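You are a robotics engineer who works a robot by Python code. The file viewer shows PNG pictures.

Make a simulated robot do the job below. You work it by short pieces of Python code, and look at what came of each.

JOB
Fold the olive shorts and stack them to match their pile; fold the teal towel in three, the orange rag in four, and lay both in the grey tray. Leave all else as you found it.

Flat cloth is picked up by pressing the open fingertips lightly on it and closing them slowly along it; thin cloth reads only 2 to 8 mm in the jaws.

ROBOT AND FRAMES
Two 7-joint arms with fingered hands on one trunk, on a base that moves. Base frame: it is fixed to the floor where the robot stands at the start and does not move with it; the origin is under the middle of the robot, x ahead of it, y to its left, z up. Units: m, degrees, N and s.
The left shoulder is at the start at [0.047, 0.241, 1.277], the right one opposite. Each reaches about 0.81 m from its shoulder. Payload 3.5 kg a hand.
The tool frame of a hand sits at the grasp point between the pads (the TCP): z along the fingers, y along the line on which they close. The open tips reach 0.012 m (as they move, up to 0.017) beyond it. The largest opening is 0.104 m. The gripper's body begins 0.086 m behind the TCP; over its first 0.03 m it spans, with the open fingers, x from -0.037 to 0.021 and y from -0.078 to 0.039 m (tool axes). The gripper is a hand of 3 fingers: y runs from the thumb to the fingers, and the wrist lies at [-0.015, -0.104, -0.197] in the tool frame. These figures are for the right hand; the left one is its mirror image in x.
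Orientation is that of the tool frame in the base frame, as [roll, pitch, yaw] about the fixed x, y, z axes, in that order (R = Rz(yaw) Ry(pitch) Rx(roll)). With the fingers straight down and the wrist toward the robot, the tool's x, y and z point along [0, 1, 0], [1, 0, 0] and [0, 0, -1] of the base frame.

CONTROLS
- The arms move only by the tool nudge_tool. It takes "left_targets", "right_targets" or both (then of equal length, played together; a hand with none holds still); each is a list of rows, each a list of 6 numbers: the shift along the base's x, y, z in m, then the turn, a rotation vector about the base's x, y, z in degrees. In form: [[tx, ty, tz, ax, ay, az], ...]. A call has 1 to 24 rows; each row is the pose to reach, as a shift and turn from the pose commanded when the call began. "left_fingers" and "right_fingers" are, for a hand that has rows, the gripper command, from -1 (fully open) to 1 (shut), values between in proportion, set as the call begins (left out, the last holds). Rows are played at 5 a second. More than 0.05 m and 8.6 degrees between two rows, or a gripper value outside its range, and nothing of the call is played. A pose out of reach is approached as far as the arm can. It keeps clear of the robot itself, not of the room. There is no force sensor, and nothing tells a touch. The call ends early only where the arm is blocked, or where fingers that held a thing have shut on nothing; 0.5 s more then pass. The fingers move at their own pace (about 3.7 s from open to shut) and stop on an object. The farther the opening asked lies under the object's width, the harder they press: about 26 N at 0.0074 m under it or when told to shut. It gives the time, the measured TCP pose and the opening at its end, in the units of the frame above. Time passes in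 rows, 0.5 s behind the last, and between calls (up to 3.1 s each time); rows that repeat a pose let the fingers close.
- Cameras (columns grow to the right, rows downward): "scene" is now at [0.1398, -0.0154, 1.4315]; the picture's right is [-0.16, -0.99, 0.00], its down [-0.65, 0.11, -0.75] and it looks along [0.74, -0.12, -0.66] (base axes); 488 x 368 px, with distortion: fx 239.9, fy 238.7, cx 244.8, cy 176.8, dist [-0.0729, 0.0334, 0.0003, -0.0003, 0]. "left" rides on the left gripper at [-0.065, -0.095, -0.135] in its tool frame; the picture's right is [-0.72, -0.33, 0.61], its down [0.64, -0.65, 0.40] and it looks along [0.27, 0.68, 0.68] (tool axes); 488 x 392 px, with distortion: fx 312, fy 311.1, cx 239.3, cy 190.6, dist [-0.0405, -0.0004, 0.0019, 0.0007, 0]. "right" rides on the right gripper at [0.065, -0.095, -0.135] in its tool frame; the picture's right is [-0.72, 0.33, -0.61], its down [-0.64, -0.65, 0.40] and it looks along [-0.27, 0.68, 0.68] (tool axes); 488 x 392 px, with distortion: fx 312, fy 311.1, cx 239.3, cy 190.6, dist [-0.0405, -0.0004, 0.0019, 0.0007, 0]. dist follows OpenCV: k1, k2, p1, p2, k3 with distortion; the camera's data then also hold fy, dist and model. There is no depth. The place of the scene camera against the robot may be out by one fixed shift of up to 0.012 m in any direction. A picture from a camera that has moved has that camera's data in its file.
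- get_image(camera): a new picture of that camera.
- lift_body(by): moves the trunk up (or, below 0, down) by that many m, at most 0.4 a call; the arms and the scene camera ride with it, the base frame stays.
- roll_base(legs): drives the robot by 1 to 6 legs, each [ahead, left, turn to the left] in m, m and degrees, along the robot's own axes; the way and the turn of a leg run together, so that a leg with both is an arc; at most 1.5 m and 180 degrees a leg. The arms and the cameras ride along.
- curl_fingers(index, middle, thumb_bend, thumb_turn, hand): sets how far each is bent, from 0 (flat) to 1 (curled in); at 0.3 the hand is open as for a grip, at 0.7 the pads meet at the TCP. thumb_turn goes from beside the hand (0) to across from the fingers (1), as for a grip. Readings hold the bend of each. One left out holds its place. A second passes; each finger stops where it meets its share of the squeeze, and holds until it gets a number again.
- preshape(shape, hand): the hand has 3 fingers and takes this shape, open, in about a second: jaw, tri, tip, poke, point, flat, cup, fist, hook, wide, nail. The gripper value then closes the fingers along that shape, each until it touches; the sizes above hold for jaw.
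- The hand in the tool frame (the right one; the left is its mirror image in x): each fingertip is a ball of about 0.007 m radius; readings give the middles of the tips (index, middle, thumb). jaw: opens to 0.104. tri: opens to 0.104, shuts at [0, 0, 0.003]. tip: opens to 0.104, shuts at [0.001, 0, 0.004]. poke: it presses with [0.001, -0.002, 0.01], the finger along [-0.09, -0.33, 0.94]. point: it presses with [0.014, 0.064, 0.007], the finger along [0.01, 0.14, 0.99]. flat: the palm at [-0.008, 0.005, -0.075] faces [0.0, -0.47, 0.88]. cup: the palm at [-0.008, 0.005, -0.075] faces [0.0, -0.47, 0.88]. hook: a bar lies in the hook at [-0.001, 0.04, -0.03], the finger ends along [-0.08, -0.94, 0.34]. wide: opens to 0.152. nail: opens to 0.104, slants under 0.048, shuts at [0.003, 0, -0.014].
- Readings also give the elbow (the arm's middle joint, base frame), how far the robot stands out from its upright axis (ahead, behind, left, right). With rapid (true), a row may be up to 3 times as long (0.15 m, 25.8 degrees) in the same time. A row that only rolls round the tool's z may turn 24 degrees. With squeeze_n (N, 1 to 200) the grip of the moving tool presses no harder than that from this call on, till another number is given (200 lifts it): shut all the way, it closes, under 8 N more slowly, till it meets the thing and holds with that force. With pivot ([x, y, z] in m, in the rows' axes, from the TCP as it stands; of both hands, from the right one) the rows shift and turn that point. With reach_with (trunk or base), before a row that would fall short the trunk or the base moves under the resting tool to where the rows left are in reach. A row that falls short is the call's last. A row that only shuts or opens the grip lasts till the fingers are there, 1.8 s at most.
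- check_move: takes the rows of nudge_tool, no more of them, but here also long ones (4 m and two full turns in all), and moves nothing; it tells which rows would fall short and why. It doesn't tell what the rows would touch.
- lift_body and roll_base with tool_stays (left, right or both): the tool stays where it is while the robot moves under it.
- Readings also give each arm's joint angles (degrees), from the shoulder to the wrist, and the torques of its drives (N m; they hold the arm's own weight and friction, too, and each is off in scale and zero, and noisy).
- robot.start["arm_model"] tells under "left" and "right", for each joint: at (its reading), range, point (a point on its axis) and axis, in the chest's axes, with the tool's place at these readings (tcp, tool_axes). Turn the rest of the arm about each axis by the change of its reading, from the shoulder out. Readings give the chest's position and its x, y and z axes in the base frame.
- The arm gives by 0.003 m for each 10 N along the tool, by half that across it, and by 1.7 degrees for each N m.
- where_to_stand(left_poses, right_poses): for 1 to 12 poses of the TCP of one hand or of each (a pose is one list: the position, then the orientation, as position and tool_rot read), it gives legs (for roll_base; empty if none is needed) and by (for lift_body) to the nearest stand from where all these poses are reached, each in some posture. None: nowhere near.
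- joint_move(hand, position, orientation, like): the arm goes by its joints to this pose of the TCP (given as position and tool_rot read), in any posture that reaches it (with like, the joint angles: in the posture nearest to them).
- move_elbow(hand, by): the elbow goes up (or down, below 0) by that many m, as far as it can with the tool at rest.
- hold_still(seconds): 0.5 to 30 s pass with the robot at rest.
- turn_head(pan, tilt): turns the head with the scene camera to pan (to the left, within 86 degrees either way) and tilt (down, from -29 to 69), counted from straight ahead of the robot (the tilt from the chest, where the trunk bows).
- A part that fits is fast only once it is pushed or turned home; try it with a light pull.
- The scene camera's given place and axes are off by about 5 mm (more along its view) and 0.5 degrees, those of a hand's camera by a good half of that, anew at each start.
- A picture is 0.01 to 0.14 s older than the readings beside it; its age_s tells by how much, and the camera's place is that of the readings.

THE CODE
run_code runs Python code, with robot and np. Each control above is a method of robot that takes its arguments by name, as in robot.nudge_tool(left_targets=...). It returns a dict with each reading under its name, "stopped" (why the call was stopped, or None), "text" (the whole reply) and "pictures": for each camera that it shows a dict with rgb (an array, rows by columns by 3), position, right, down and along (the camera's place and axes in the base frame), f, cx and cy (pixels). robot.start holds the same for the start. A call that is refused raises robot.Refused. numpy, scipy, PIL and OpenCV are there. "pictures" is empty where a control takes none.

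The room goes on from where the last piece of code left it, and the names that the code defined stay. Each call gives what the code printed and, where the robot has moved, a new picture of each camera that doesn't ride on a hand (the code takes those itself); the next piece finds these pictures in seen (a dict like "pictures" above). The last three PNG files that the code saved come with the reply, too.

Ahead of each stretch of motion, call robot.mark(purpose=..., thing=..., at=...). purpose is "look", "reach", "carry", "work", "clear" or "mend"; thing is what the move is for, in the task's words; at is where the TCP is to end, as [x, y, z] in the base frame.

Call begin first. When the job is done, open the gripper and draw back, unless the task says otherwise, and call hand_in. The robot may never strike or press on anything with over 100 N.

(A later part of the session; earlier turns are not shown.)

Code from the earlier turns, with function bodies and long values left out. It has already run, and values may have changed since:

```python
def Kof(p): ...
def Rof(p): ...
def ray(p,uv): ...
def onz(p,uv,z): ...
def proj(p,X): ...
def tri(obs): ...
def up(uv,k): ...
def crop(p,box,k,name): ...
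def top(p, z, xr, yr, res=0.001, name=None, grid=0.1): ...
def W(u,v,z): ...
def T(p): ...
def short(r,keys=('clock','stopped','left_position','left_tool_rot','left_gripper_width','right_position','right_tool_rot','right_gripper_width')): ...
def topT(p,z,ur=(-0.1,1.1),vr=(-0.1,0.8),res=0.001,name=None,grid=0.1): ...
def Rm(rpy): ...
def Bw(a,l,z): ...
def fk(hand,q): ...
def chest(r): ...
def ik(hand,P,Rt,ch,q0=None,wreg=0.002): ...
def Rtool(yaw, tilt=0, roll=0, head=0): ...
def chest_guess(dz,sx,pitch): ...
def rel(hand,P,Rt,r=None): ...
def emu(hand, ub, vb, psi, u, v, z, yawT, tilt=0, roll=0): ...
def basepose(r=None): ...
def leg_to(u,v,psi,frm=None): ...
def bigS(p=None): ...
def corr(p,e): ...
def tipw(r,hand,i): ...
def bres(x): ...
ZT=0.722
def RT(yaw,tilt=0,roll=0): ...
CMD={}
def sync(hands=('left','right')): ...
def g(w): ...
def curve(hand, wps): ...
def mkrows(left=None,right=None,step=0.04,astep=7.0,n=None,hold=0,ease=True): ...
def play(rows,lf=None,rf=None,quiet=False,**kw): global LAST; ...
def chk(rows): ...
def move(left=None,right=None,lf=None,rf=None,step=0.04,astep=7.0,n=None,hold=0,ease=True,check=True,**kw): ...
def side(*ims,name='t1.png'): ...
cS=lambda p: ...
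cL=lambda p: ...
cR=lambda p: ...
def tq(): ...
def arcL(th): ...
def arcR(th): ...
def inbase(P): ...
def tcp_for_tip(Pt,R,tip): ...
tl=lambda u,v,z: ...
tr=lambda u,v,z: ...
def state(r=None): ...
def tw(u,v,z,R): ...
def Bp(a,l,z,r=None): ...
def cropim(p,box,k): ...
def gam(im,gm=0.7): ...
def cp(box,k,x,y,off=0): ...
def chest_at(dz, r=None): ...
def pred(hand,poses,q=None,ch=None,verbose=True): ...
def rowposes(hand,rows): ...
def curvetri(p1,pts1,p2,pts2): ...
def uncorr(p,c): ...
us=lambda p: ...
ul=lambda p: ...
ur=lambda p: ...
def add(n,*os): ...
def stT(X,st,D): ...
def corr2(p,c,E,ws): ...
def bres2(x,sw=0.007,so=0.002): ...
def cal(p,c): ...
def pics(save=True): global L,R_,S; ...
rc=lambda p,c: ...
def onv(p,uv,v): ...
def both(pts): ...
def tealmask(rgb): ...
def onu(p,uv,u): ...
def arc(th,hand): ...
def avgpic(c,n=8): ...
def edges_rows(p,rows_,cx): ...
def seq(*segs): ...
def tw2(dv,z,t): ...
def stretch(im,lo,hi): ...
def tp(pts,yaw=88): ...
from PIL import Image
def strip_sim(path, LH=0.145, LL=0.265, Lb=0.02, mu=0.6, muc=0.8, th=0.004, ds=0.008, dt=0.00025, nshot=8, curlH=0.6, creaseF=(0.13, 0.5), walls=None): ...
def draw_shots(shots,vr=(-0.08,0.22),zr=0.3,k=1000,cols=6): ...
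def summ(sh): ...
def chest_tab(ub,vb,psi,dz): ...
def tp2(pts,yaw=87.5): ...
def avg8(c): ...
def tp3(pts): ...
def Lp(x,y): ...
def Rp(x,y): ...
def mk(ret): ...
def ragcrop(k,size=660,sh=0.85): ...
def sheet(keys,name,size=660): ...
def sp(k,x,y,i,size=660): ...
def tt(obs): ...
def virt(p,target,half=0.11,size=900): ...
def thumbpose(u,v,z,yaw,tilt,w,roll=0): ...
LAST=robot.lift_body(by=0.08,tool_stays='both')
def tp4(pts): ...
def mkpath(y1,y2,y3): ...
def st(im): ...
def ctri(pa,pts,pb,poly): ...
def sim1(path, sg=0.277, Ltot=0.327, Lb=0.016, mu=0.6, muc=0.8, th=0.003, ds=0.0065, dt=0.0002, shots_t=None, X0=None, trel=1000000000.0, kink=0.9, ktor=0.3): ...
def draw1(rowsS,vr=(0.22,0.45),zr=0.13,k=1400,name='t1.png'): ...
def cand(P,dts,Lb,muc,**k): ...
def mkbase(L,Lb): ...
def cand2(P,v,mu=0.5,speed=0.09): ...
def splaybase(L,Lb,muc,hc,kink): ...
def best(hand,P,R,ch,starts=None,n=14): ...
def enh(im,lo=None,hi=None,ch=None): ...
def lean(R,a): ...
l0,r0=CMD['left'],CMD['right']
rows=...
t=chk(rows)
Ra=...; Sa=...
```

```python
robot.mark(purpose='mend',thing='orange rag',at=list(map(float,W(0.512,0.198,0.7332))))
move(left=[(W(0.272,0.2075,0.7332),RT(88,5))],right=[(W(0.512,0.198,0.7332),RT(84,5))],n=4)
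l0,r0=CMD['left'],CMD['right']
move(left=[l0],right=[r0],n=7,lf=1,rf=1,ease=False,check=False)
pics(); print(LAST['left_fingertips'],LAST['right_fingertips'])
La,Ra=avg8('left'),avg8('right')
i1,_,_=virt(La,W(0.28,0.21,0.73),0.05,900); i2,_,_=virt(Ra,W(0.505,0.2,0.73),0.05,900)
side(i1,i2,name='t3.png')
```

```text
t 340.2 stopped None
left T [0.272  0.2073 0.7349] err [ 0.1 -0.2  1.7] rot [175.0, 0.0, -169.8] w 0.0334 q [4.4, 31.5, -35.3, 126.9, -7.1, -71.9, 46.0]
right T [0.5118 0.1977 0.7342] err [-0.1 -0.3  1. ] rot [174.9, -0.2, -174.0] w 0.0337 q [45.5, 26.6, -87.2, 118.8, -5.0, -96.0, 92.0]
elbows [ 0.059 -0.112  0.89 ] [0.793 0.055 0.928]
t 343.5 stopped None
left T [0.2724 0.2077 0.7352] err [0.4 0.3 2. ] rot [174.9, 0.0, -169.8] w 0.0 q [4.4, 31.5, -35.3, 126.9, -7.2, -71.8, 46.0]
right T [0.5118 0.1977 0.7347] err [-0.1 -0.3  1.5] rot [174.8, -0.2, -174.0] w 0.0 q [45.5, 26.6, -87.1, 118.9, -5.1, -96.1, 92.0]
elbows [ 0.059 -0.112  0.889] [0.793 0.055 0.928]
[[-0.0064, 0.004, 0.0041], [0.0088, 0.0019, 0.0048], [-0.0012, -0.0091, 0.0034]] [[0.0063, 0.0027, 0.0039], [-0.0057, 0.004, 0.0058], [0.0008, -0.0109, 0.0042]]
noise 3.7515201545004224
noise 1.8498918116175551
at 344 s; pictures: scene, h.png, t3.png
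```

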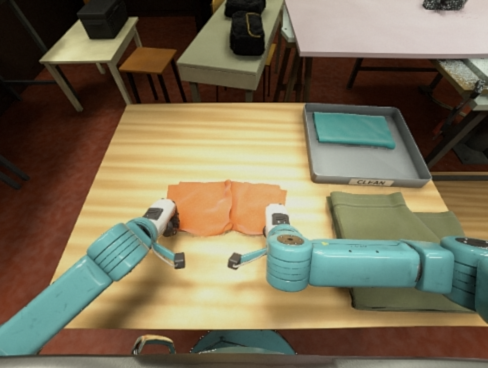

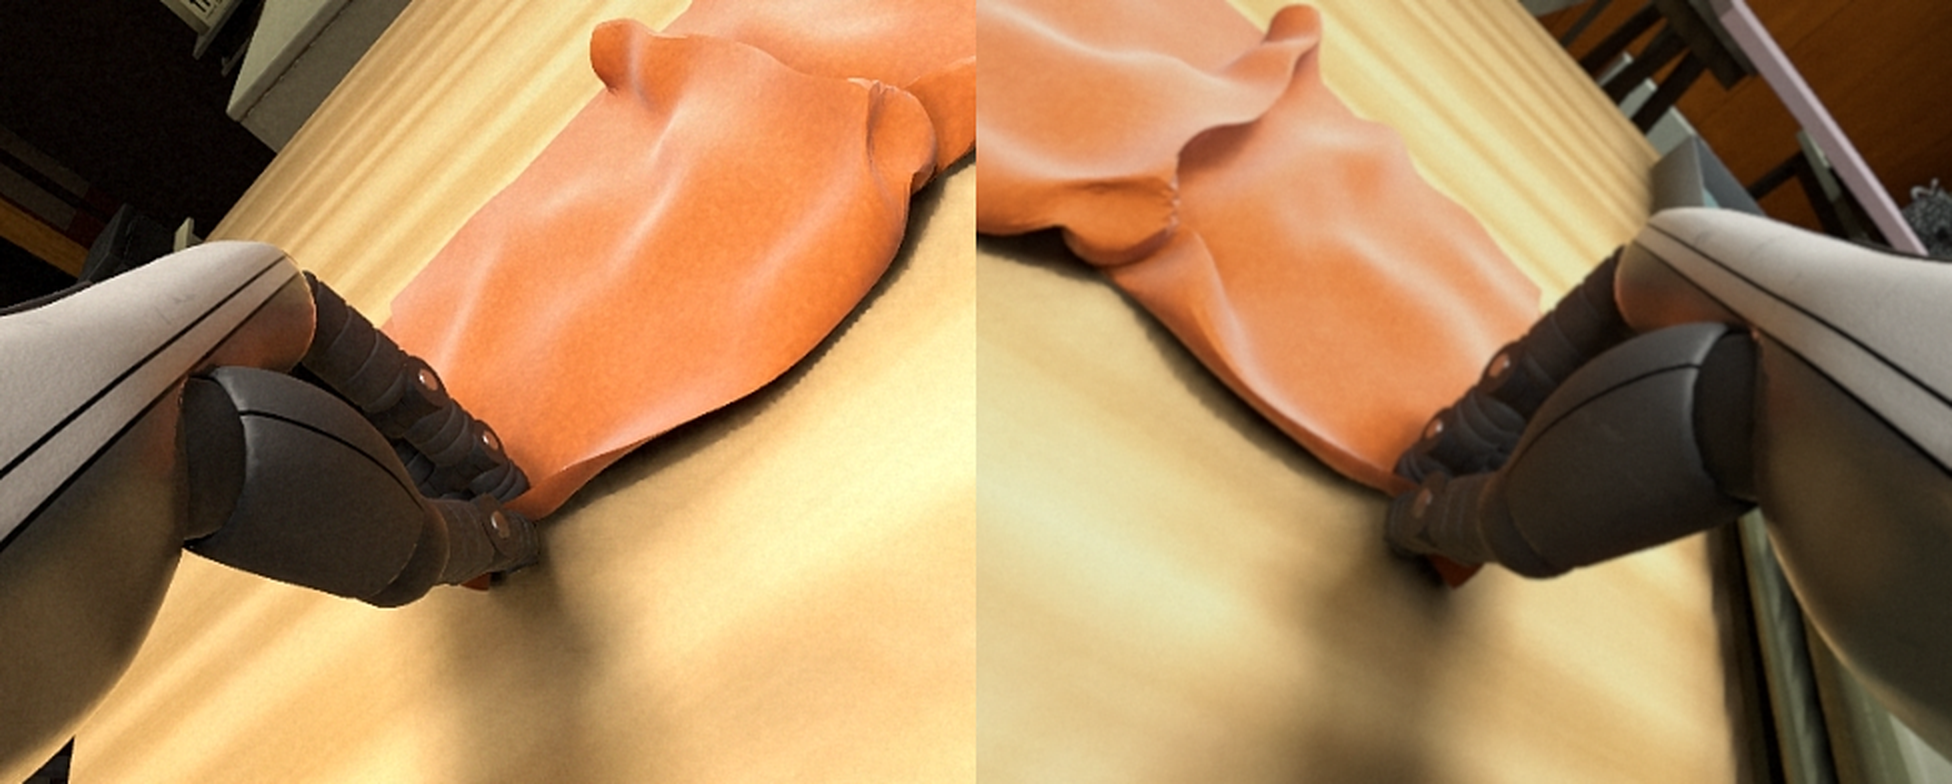

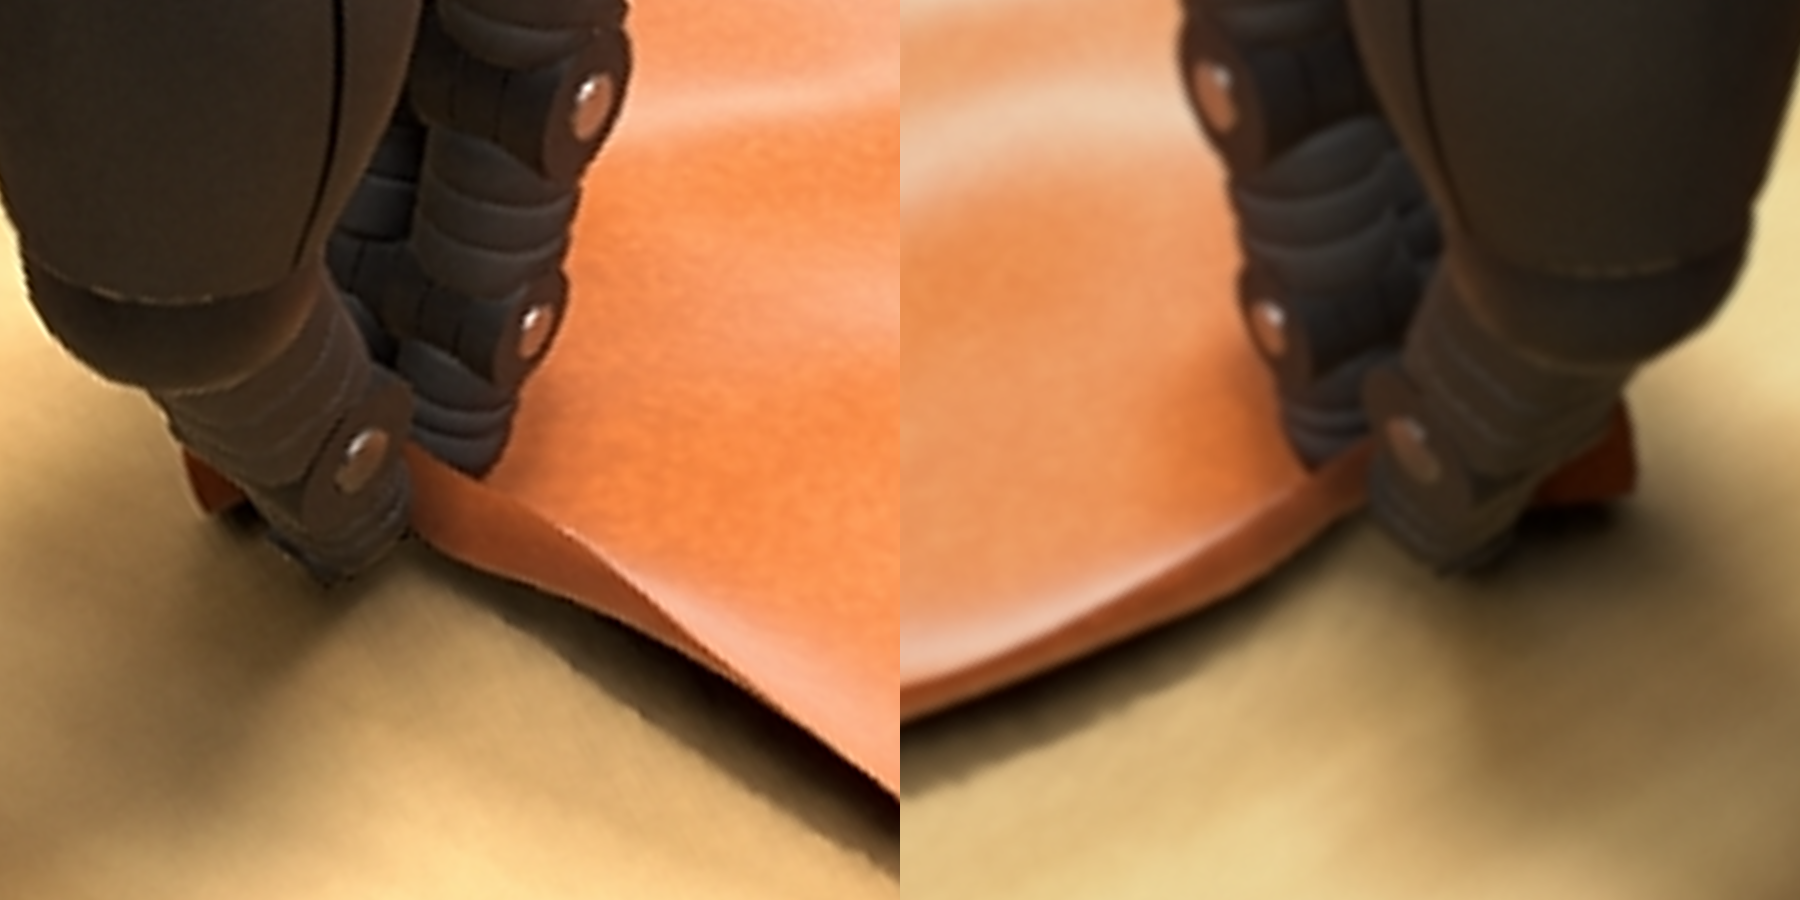

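```python
lp=[(W(0.268,0.217,0.765),RT(89,5)),(W(0.262,0.262,0.835),RT(90,8)),(W(0.261,0.325,0.895),RT(91,12)),(W(0.261,0.370,0.920),RT(91,15))]
rp=[(W(0.520,0.210,0.765),RT(85,5)),(W(0.535,0.258,0.835),RT(87,8)),(W(0.539,0.324,0.895),RT(88,12)),(W(0.540,0.370,0.920),RT(88,15))]
robot.mark(purpose='mend',thing='orange rag',at=list(map(float,rp[-1][0])))
rows=mkrows(lp,rp,step=0.025); t=chk(rows)
if 'every row' in t:
    play(rows); pics()
    Sa=avg8('scene')
    i1,_,_=virt(Sa,W(0.40,0.375,0.83),0.22,1100); Image.fromarray(i1).save('t1.png')
```

```text
13 rows: every row is in reach
left fingertips at the last pose, as now bent (base frame): [[0.846, -0.453, 0.917], [0.832, -0.459, 0.916], [0.844, -0.467, 0.914]]
right fingertips at the last pose, as now bent (base frame): [[1.107, -0.398, 0.917], [1.118, -0.394, 0.916], [1.114, -0.409, 0.913]]
t 346.6 stopped None
left T [0.2609 0.3705 0.9202] err [-0.2  0.5  0.2] rot [164.8, 0.0, -166.8] w 0.0 q [38.8, 23.5, -27.5, 119.9, 7.7, -88.9, 35.1]
right T [0.5395 0.3695 0.9201] err [-0.4 -0.6  0.1] rot [164.8, -0.1, -169.7] w 0.0 q [69.3, 29.7, -69.6, 114.5, 16.7, -90.2, 72.4]
elbows [0.095 0.048 0.923] [0.81  0.131 1.026]
noise 1.2558698182426766
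at 348 s; pictures: scene, h.png, t1.png
```

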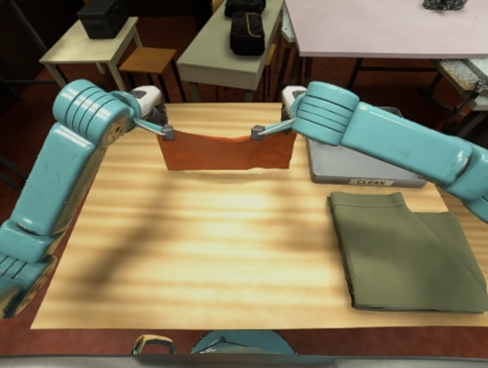

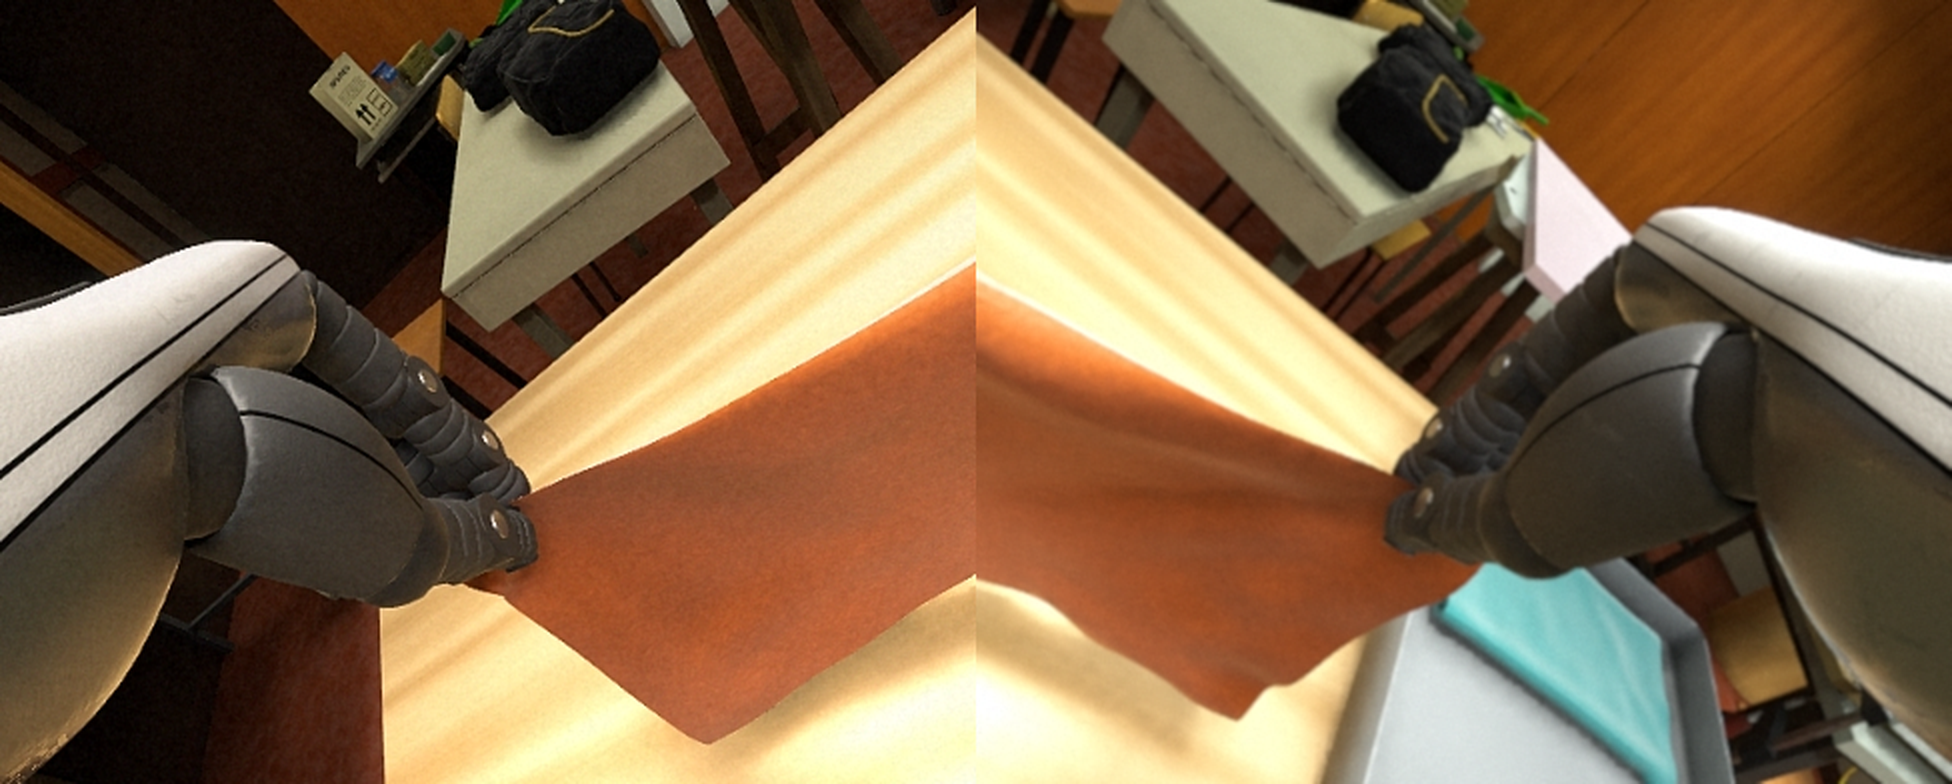

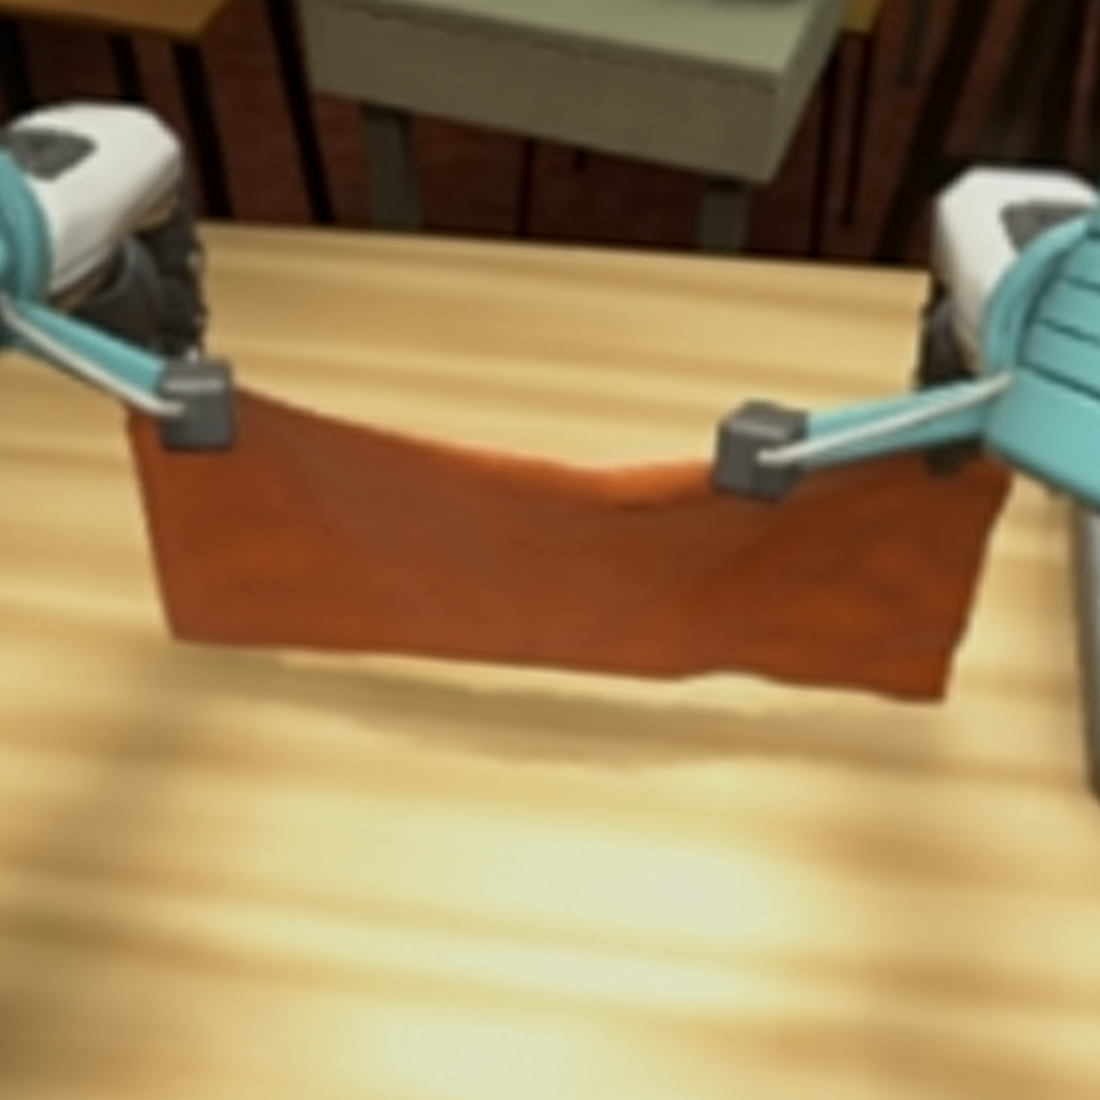

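```python
move(left=[(W(0.2565,0.370,0.920),RT(91,15))],right=[(W(0.5445,0.370,0.920),RT(88,15))],n=3)
pics()
Sa=avg8('scene')
i1,_,_=virt(Sa,W(0.40,0.375,0.83),0.22,1100); Image.fromarray(i1).save('t1.png')
```

```text
t 349.5 stopped None
left T [0.2567 0.3705 0.9201] err [0.1 0.6 0.1] rot [164.8, 0.0, -166.9] w 0.0 q [38.4, 24.1, -27.0, 120.1, 8.3, -88.5, 34.9]
right T [0.5445 0.3698 0.9198] err [ 0.1 -0.2 -0.2] rot [164.8, -0.2, -169.6] w 0.0 q [69.1, 30.6, -69.3, 115.0, 16.9, -89.7, 72.2]
elbows [0.091 0.046 0.923] [0.814 0.129 1.027]
noise 1.0489352891669872
at 350 s; pictures: scene, h.png, t1.png
```

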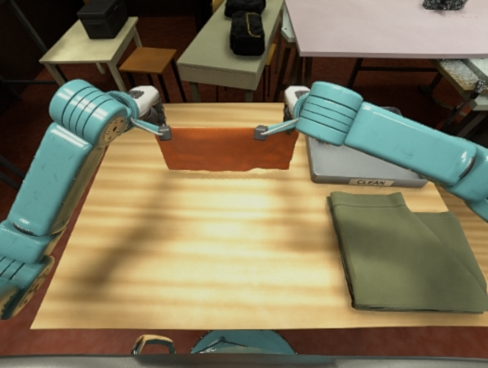

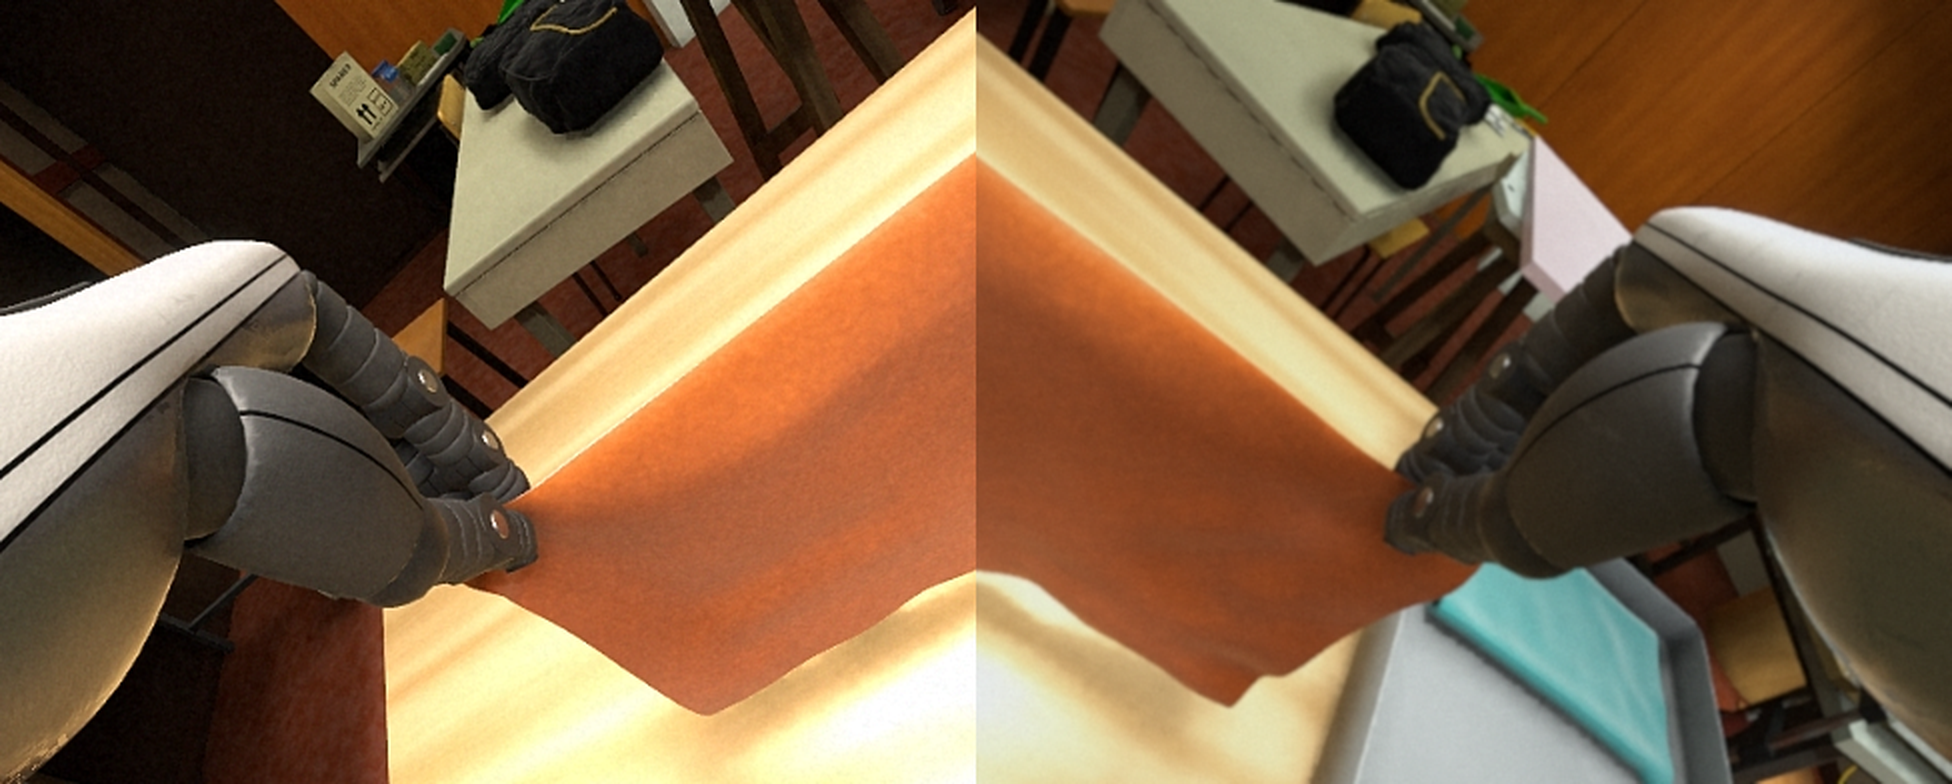

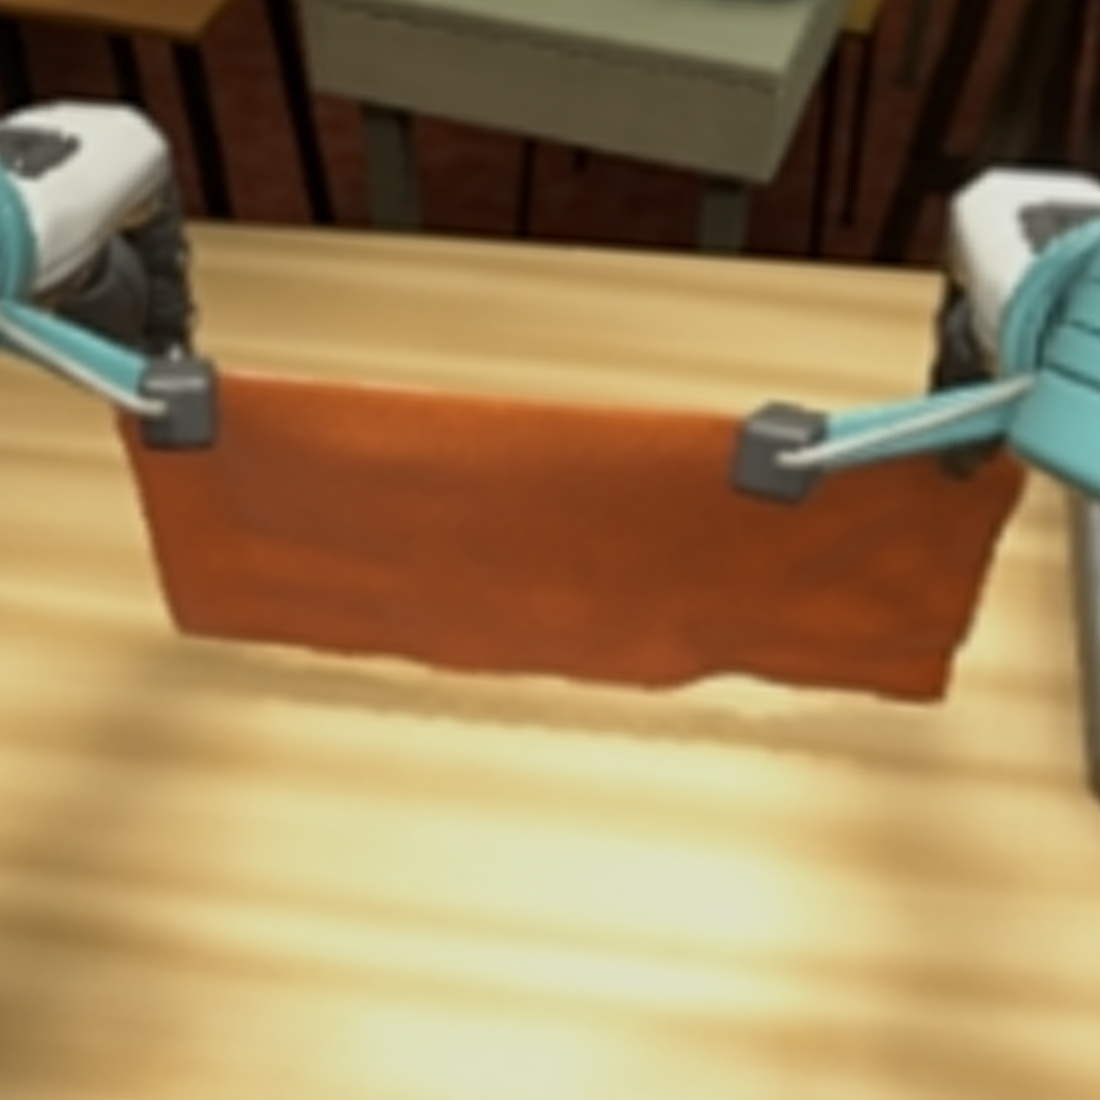

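```python
pth=[(0.355,0.176),(0.282,0.120),(0.241,0.072),(0.221,0.040),(0.209,0.017)]
lp=[(W(0.257,v,ZT+h),RT(91,15)) for v,h in pth]; rp=[(W(0.544,v,ZT+h),RT(88,15)) for v,h in pth]
rows=mkrows(lp,rp,step=0.02); t=chk(rows)
a=pred('left',rowposes('left',rows)); b=pred('right',rowposes('right',rows))
if 'every row' in t and min(o[2][2] for o in a)>0.83 and min(o[2][2] for o in b)>0.865:
    robot.mark(purpose='mend',thing='orange rag',at=list(map(float,rp[-1][0])))
    play(rows); pics()
    Sa,La,Ra=avg8('scene'),avg8('left'),avg8('right')
    topT(Sa,ZT+0.002,(0.18,0.62),(0.13,0.40),0.0003,'t1.png',0.05)
    a=topT(La,ZT+0.002,(0.18,0.62),(0.16,0.44),0.00045,None,0.05)
    b=topT(Ra,ZT+0.002,(0.18,0.62),(0.16,0.44),0.00045,None,0.05)
    side(a,b,name='t2.png')
```

```text
15 rows: every row is in reach
left fingertips at the last pose, as now bent (base frame): [[0.876, -0.612, 0.736], [0.862, -0.618, 0.735], [0.874, -0.625, 0.733]]
right fingertips at the last pose, as now bent (base frame): [[1.145, -0.554, 0.736], [1.156, -0.551, 0.735], [1.152, -0.566, 0.732]]
left end q [ -4.  32. -33. 128. -21. -62.  53.] maxerr 0.0 elbow end [ 0.056 -0.15   0.894] lowest [ 0.061 -0.085  0.89 ]
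right end q [ 44.  34. -91. 122. -18. -90.  92.] maxerr 0.0 elbow end [0.831 0.036 0.937] lowest [0.831 0.036 0.937]
t 353.5 stopped None
left T [0.2572 0.2087 0.7393] err [ 0.3 -0.3  0.3] rot [165.2, 0.1, -166.9] w 0.0 q [-3.2, 32.9, -33.9, 127.8, -21.2, -62.2, 53.9]
right T [0.5437 0.2092 0.7388] err [-0.3  0.2 -0.2] rot [164.8, -0.2, -169.6] w 0.0 q [43.9, 34.5, -91.0, 122.0, -18.4, -89.3, 92.8]
elbows [ 0.053 -0.146  0.896] [0.831 0.037 0.938]
noise 1.0503281942857903
noise 4.031259521391392
noise 2.3764417628870276
at 354 s; pictures: scene, h.png, t1.png, t2.png
```

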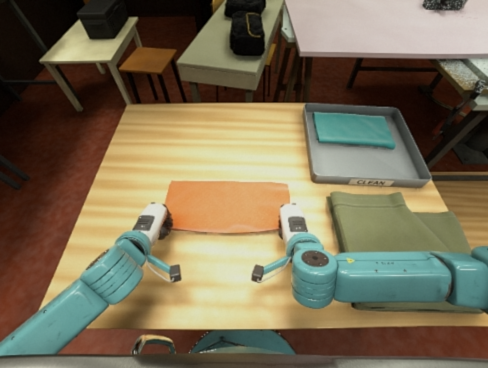

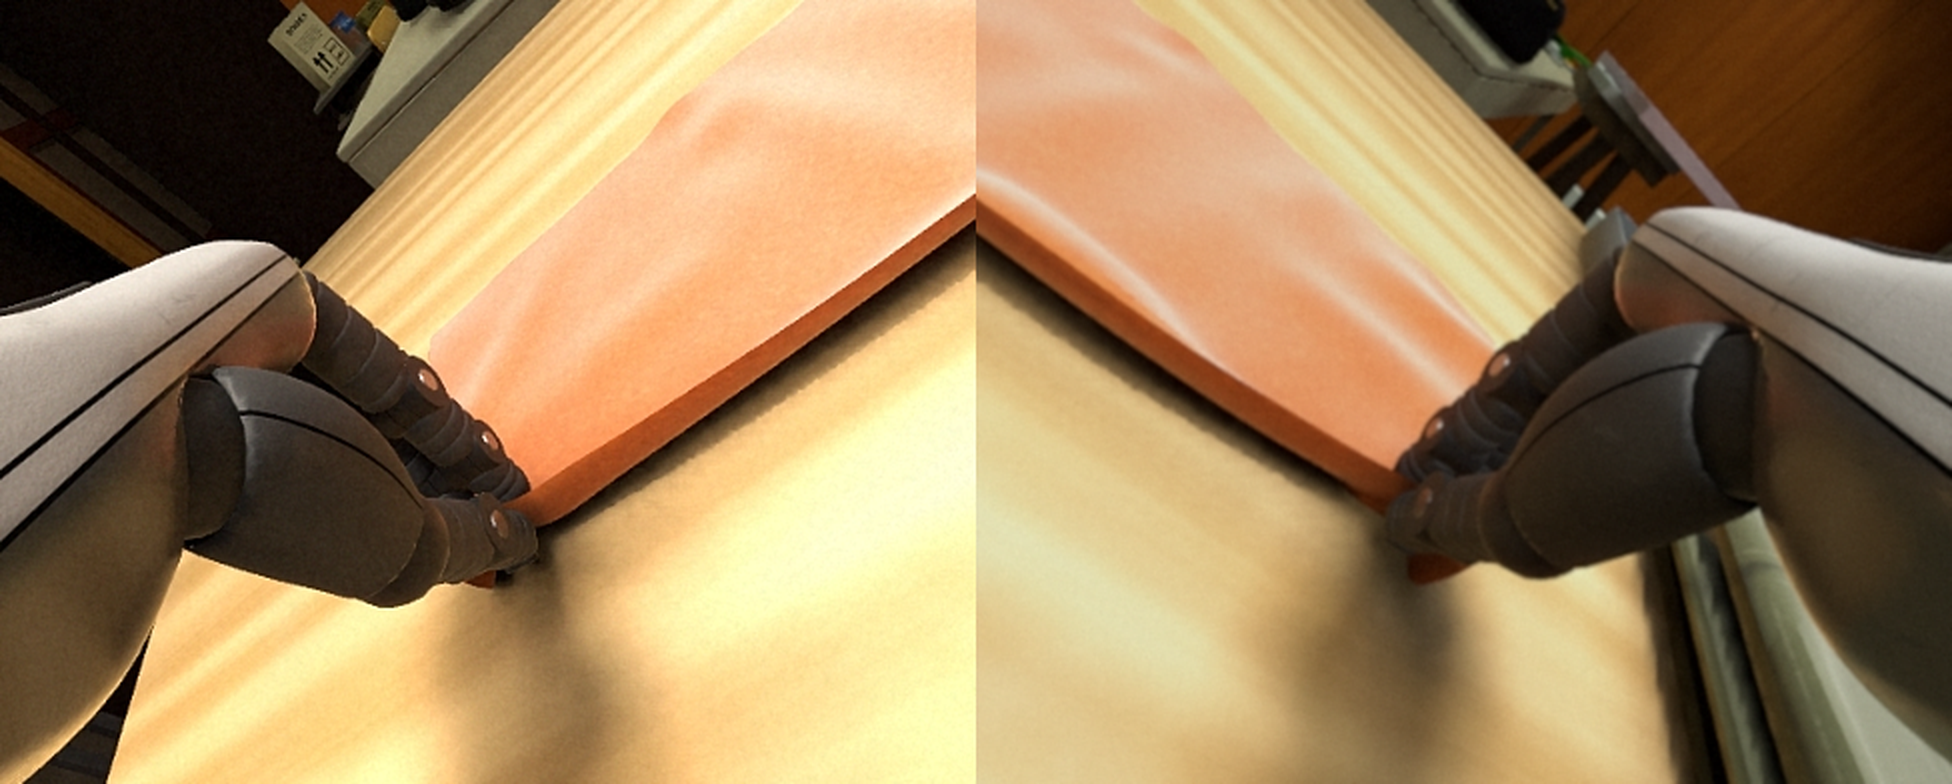

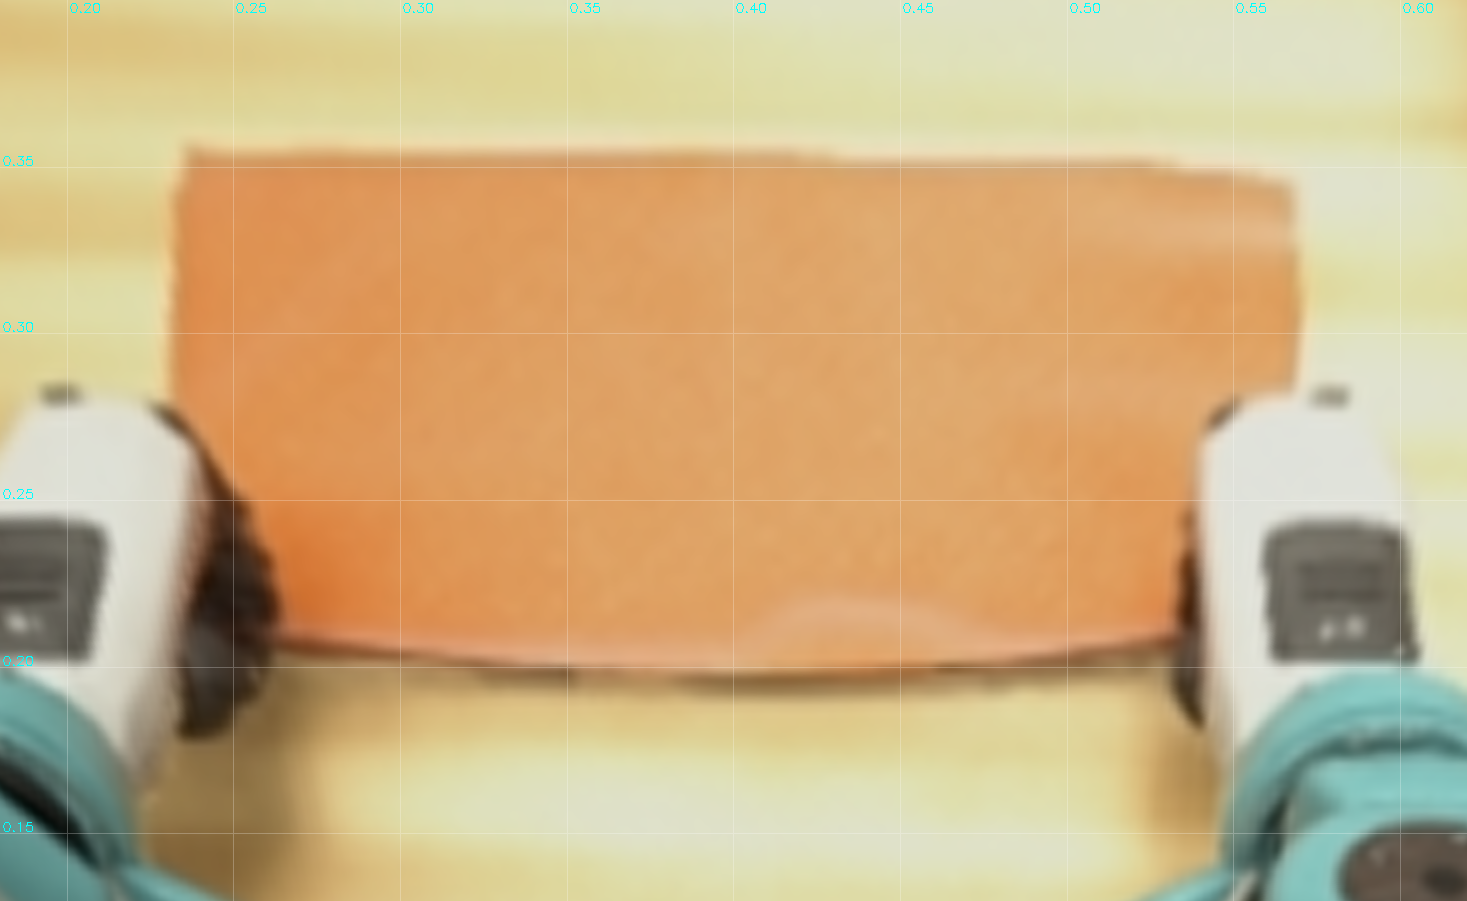

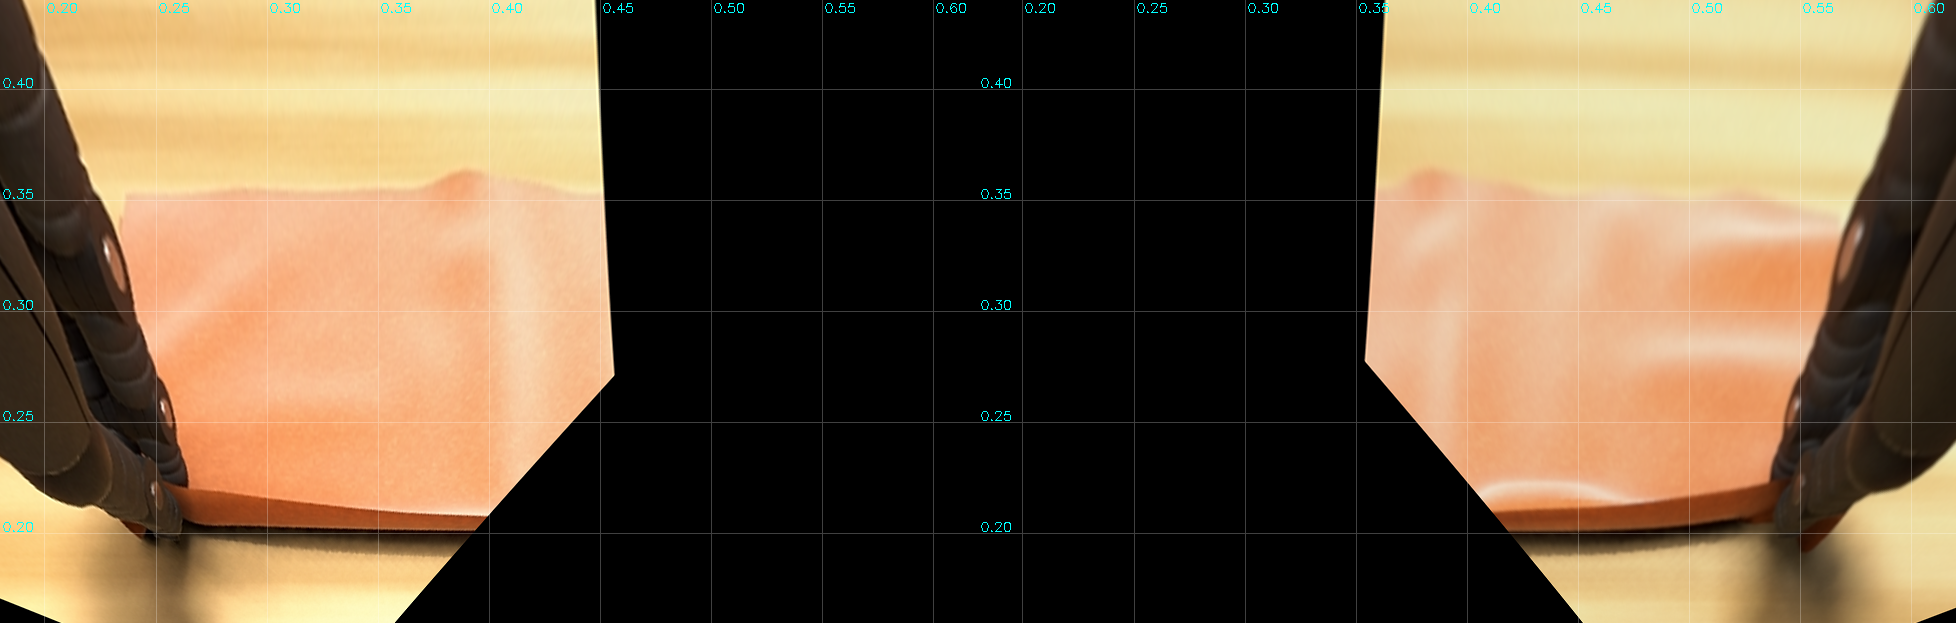

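```python
l0,r0=CMD['left'],CMD['right']
rows=seq(dict(left=[(l0[0]+[0,0,0.005],l0[1])],right=[(r0[0]+[0,0,0.005],r0[1])],n=3,ease=False),
         dict(left=[(W(0.259,0.207,ZT+0.052),RT(84,12)),(W(0.33,0.215,ZT+0.075),RT(45,5)),(W(0.400,0.227,ZT+0.035),RT(0,0))],
              right=[(W(0.542,0.211,ZT+0.052),RT(95,12)),(W(0.48,0.285,ZT+0.075),RT(135,5)),(W(0.400,0.322,ZT+0.035),RT(180,0))],step=0.03,astep=7.5))
t=chk(rows)
if 'every row' in t:
    robot.mark(purpose='reach',thing='orange rag',at=list(map(float,W(0.400,0.322,0.7325))))
    play(rows,lf=g(0.06),rf=g(0.06)); pics()
    Sa,La,Ra=avg8('scene'),avg8('left'),avg8('right'); S0,L0,R0=Sa,La,Ra
    topT(Sa,ZT+0.002,(0.18,0.62),(0.13,0.40),0.0003,'t1.png',0.05)
    a=topT(La,ZT+0.002,(0.2,0.6),(0.16,0.40),0.00042,None,0.05)
    b=topT(Ra,ZT+0.002,(0.2,0.6),(0.16,0.40),0.00042,None,0.05)
    side(b,a,name='t2.png')
    print(LAST['left_fingertips'],LAST['right_fingertips'])
```

```text
18 rows: every row is in reach
left fingertips at the last pose, as now bent (base frame): [[1.012, -0.575, 0.753], [1.006, -0.561, 0.752], [0.998, -0.573, 0.753]]
right fingertips at the last pose, as now bent (base frame): [[0.985, -0.483, 0.753], [0.981, -0.472, 0.752], [0.997, -0.476, 0.753]]
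t 357.7 stopped None
left T [0.4004 0.2267 0.7572] err [ 0.4 -0.2  0.2] rot [-179.9, 0.0, 102.0] w 0.0581 q [48.2, 29.6, -60.7, 99.6, 69.0, -64.5, -37.9]
right T [0.3995 0.3217 0.7574] err [-0.4 -0.4  0.4] rot [180.0, -0.1, -77.8] w 0.0583 q [78.3, 10.0, -95.4, 63.1, 103.4, -44.3, -49.3]
elbows [0.076 0.071 0.951] [0.708 0.168 1.044]
noise 1.0503466076236285
noise 4.289806196570612
noise 1.7416110293948797
[[-0.0064, 0.0373, 0.0043], [0.0105, 0.0369, 0.0035], [0.0, -0.0387, 0.0031]] [[0.0063, 0.0363, 0.0044], [-0.011, 0.0365, 0.0044], [0.0002, -0.0382, 0.003]]
at 358 s; pictures: scene, h.png, t1.png, t2.png
```

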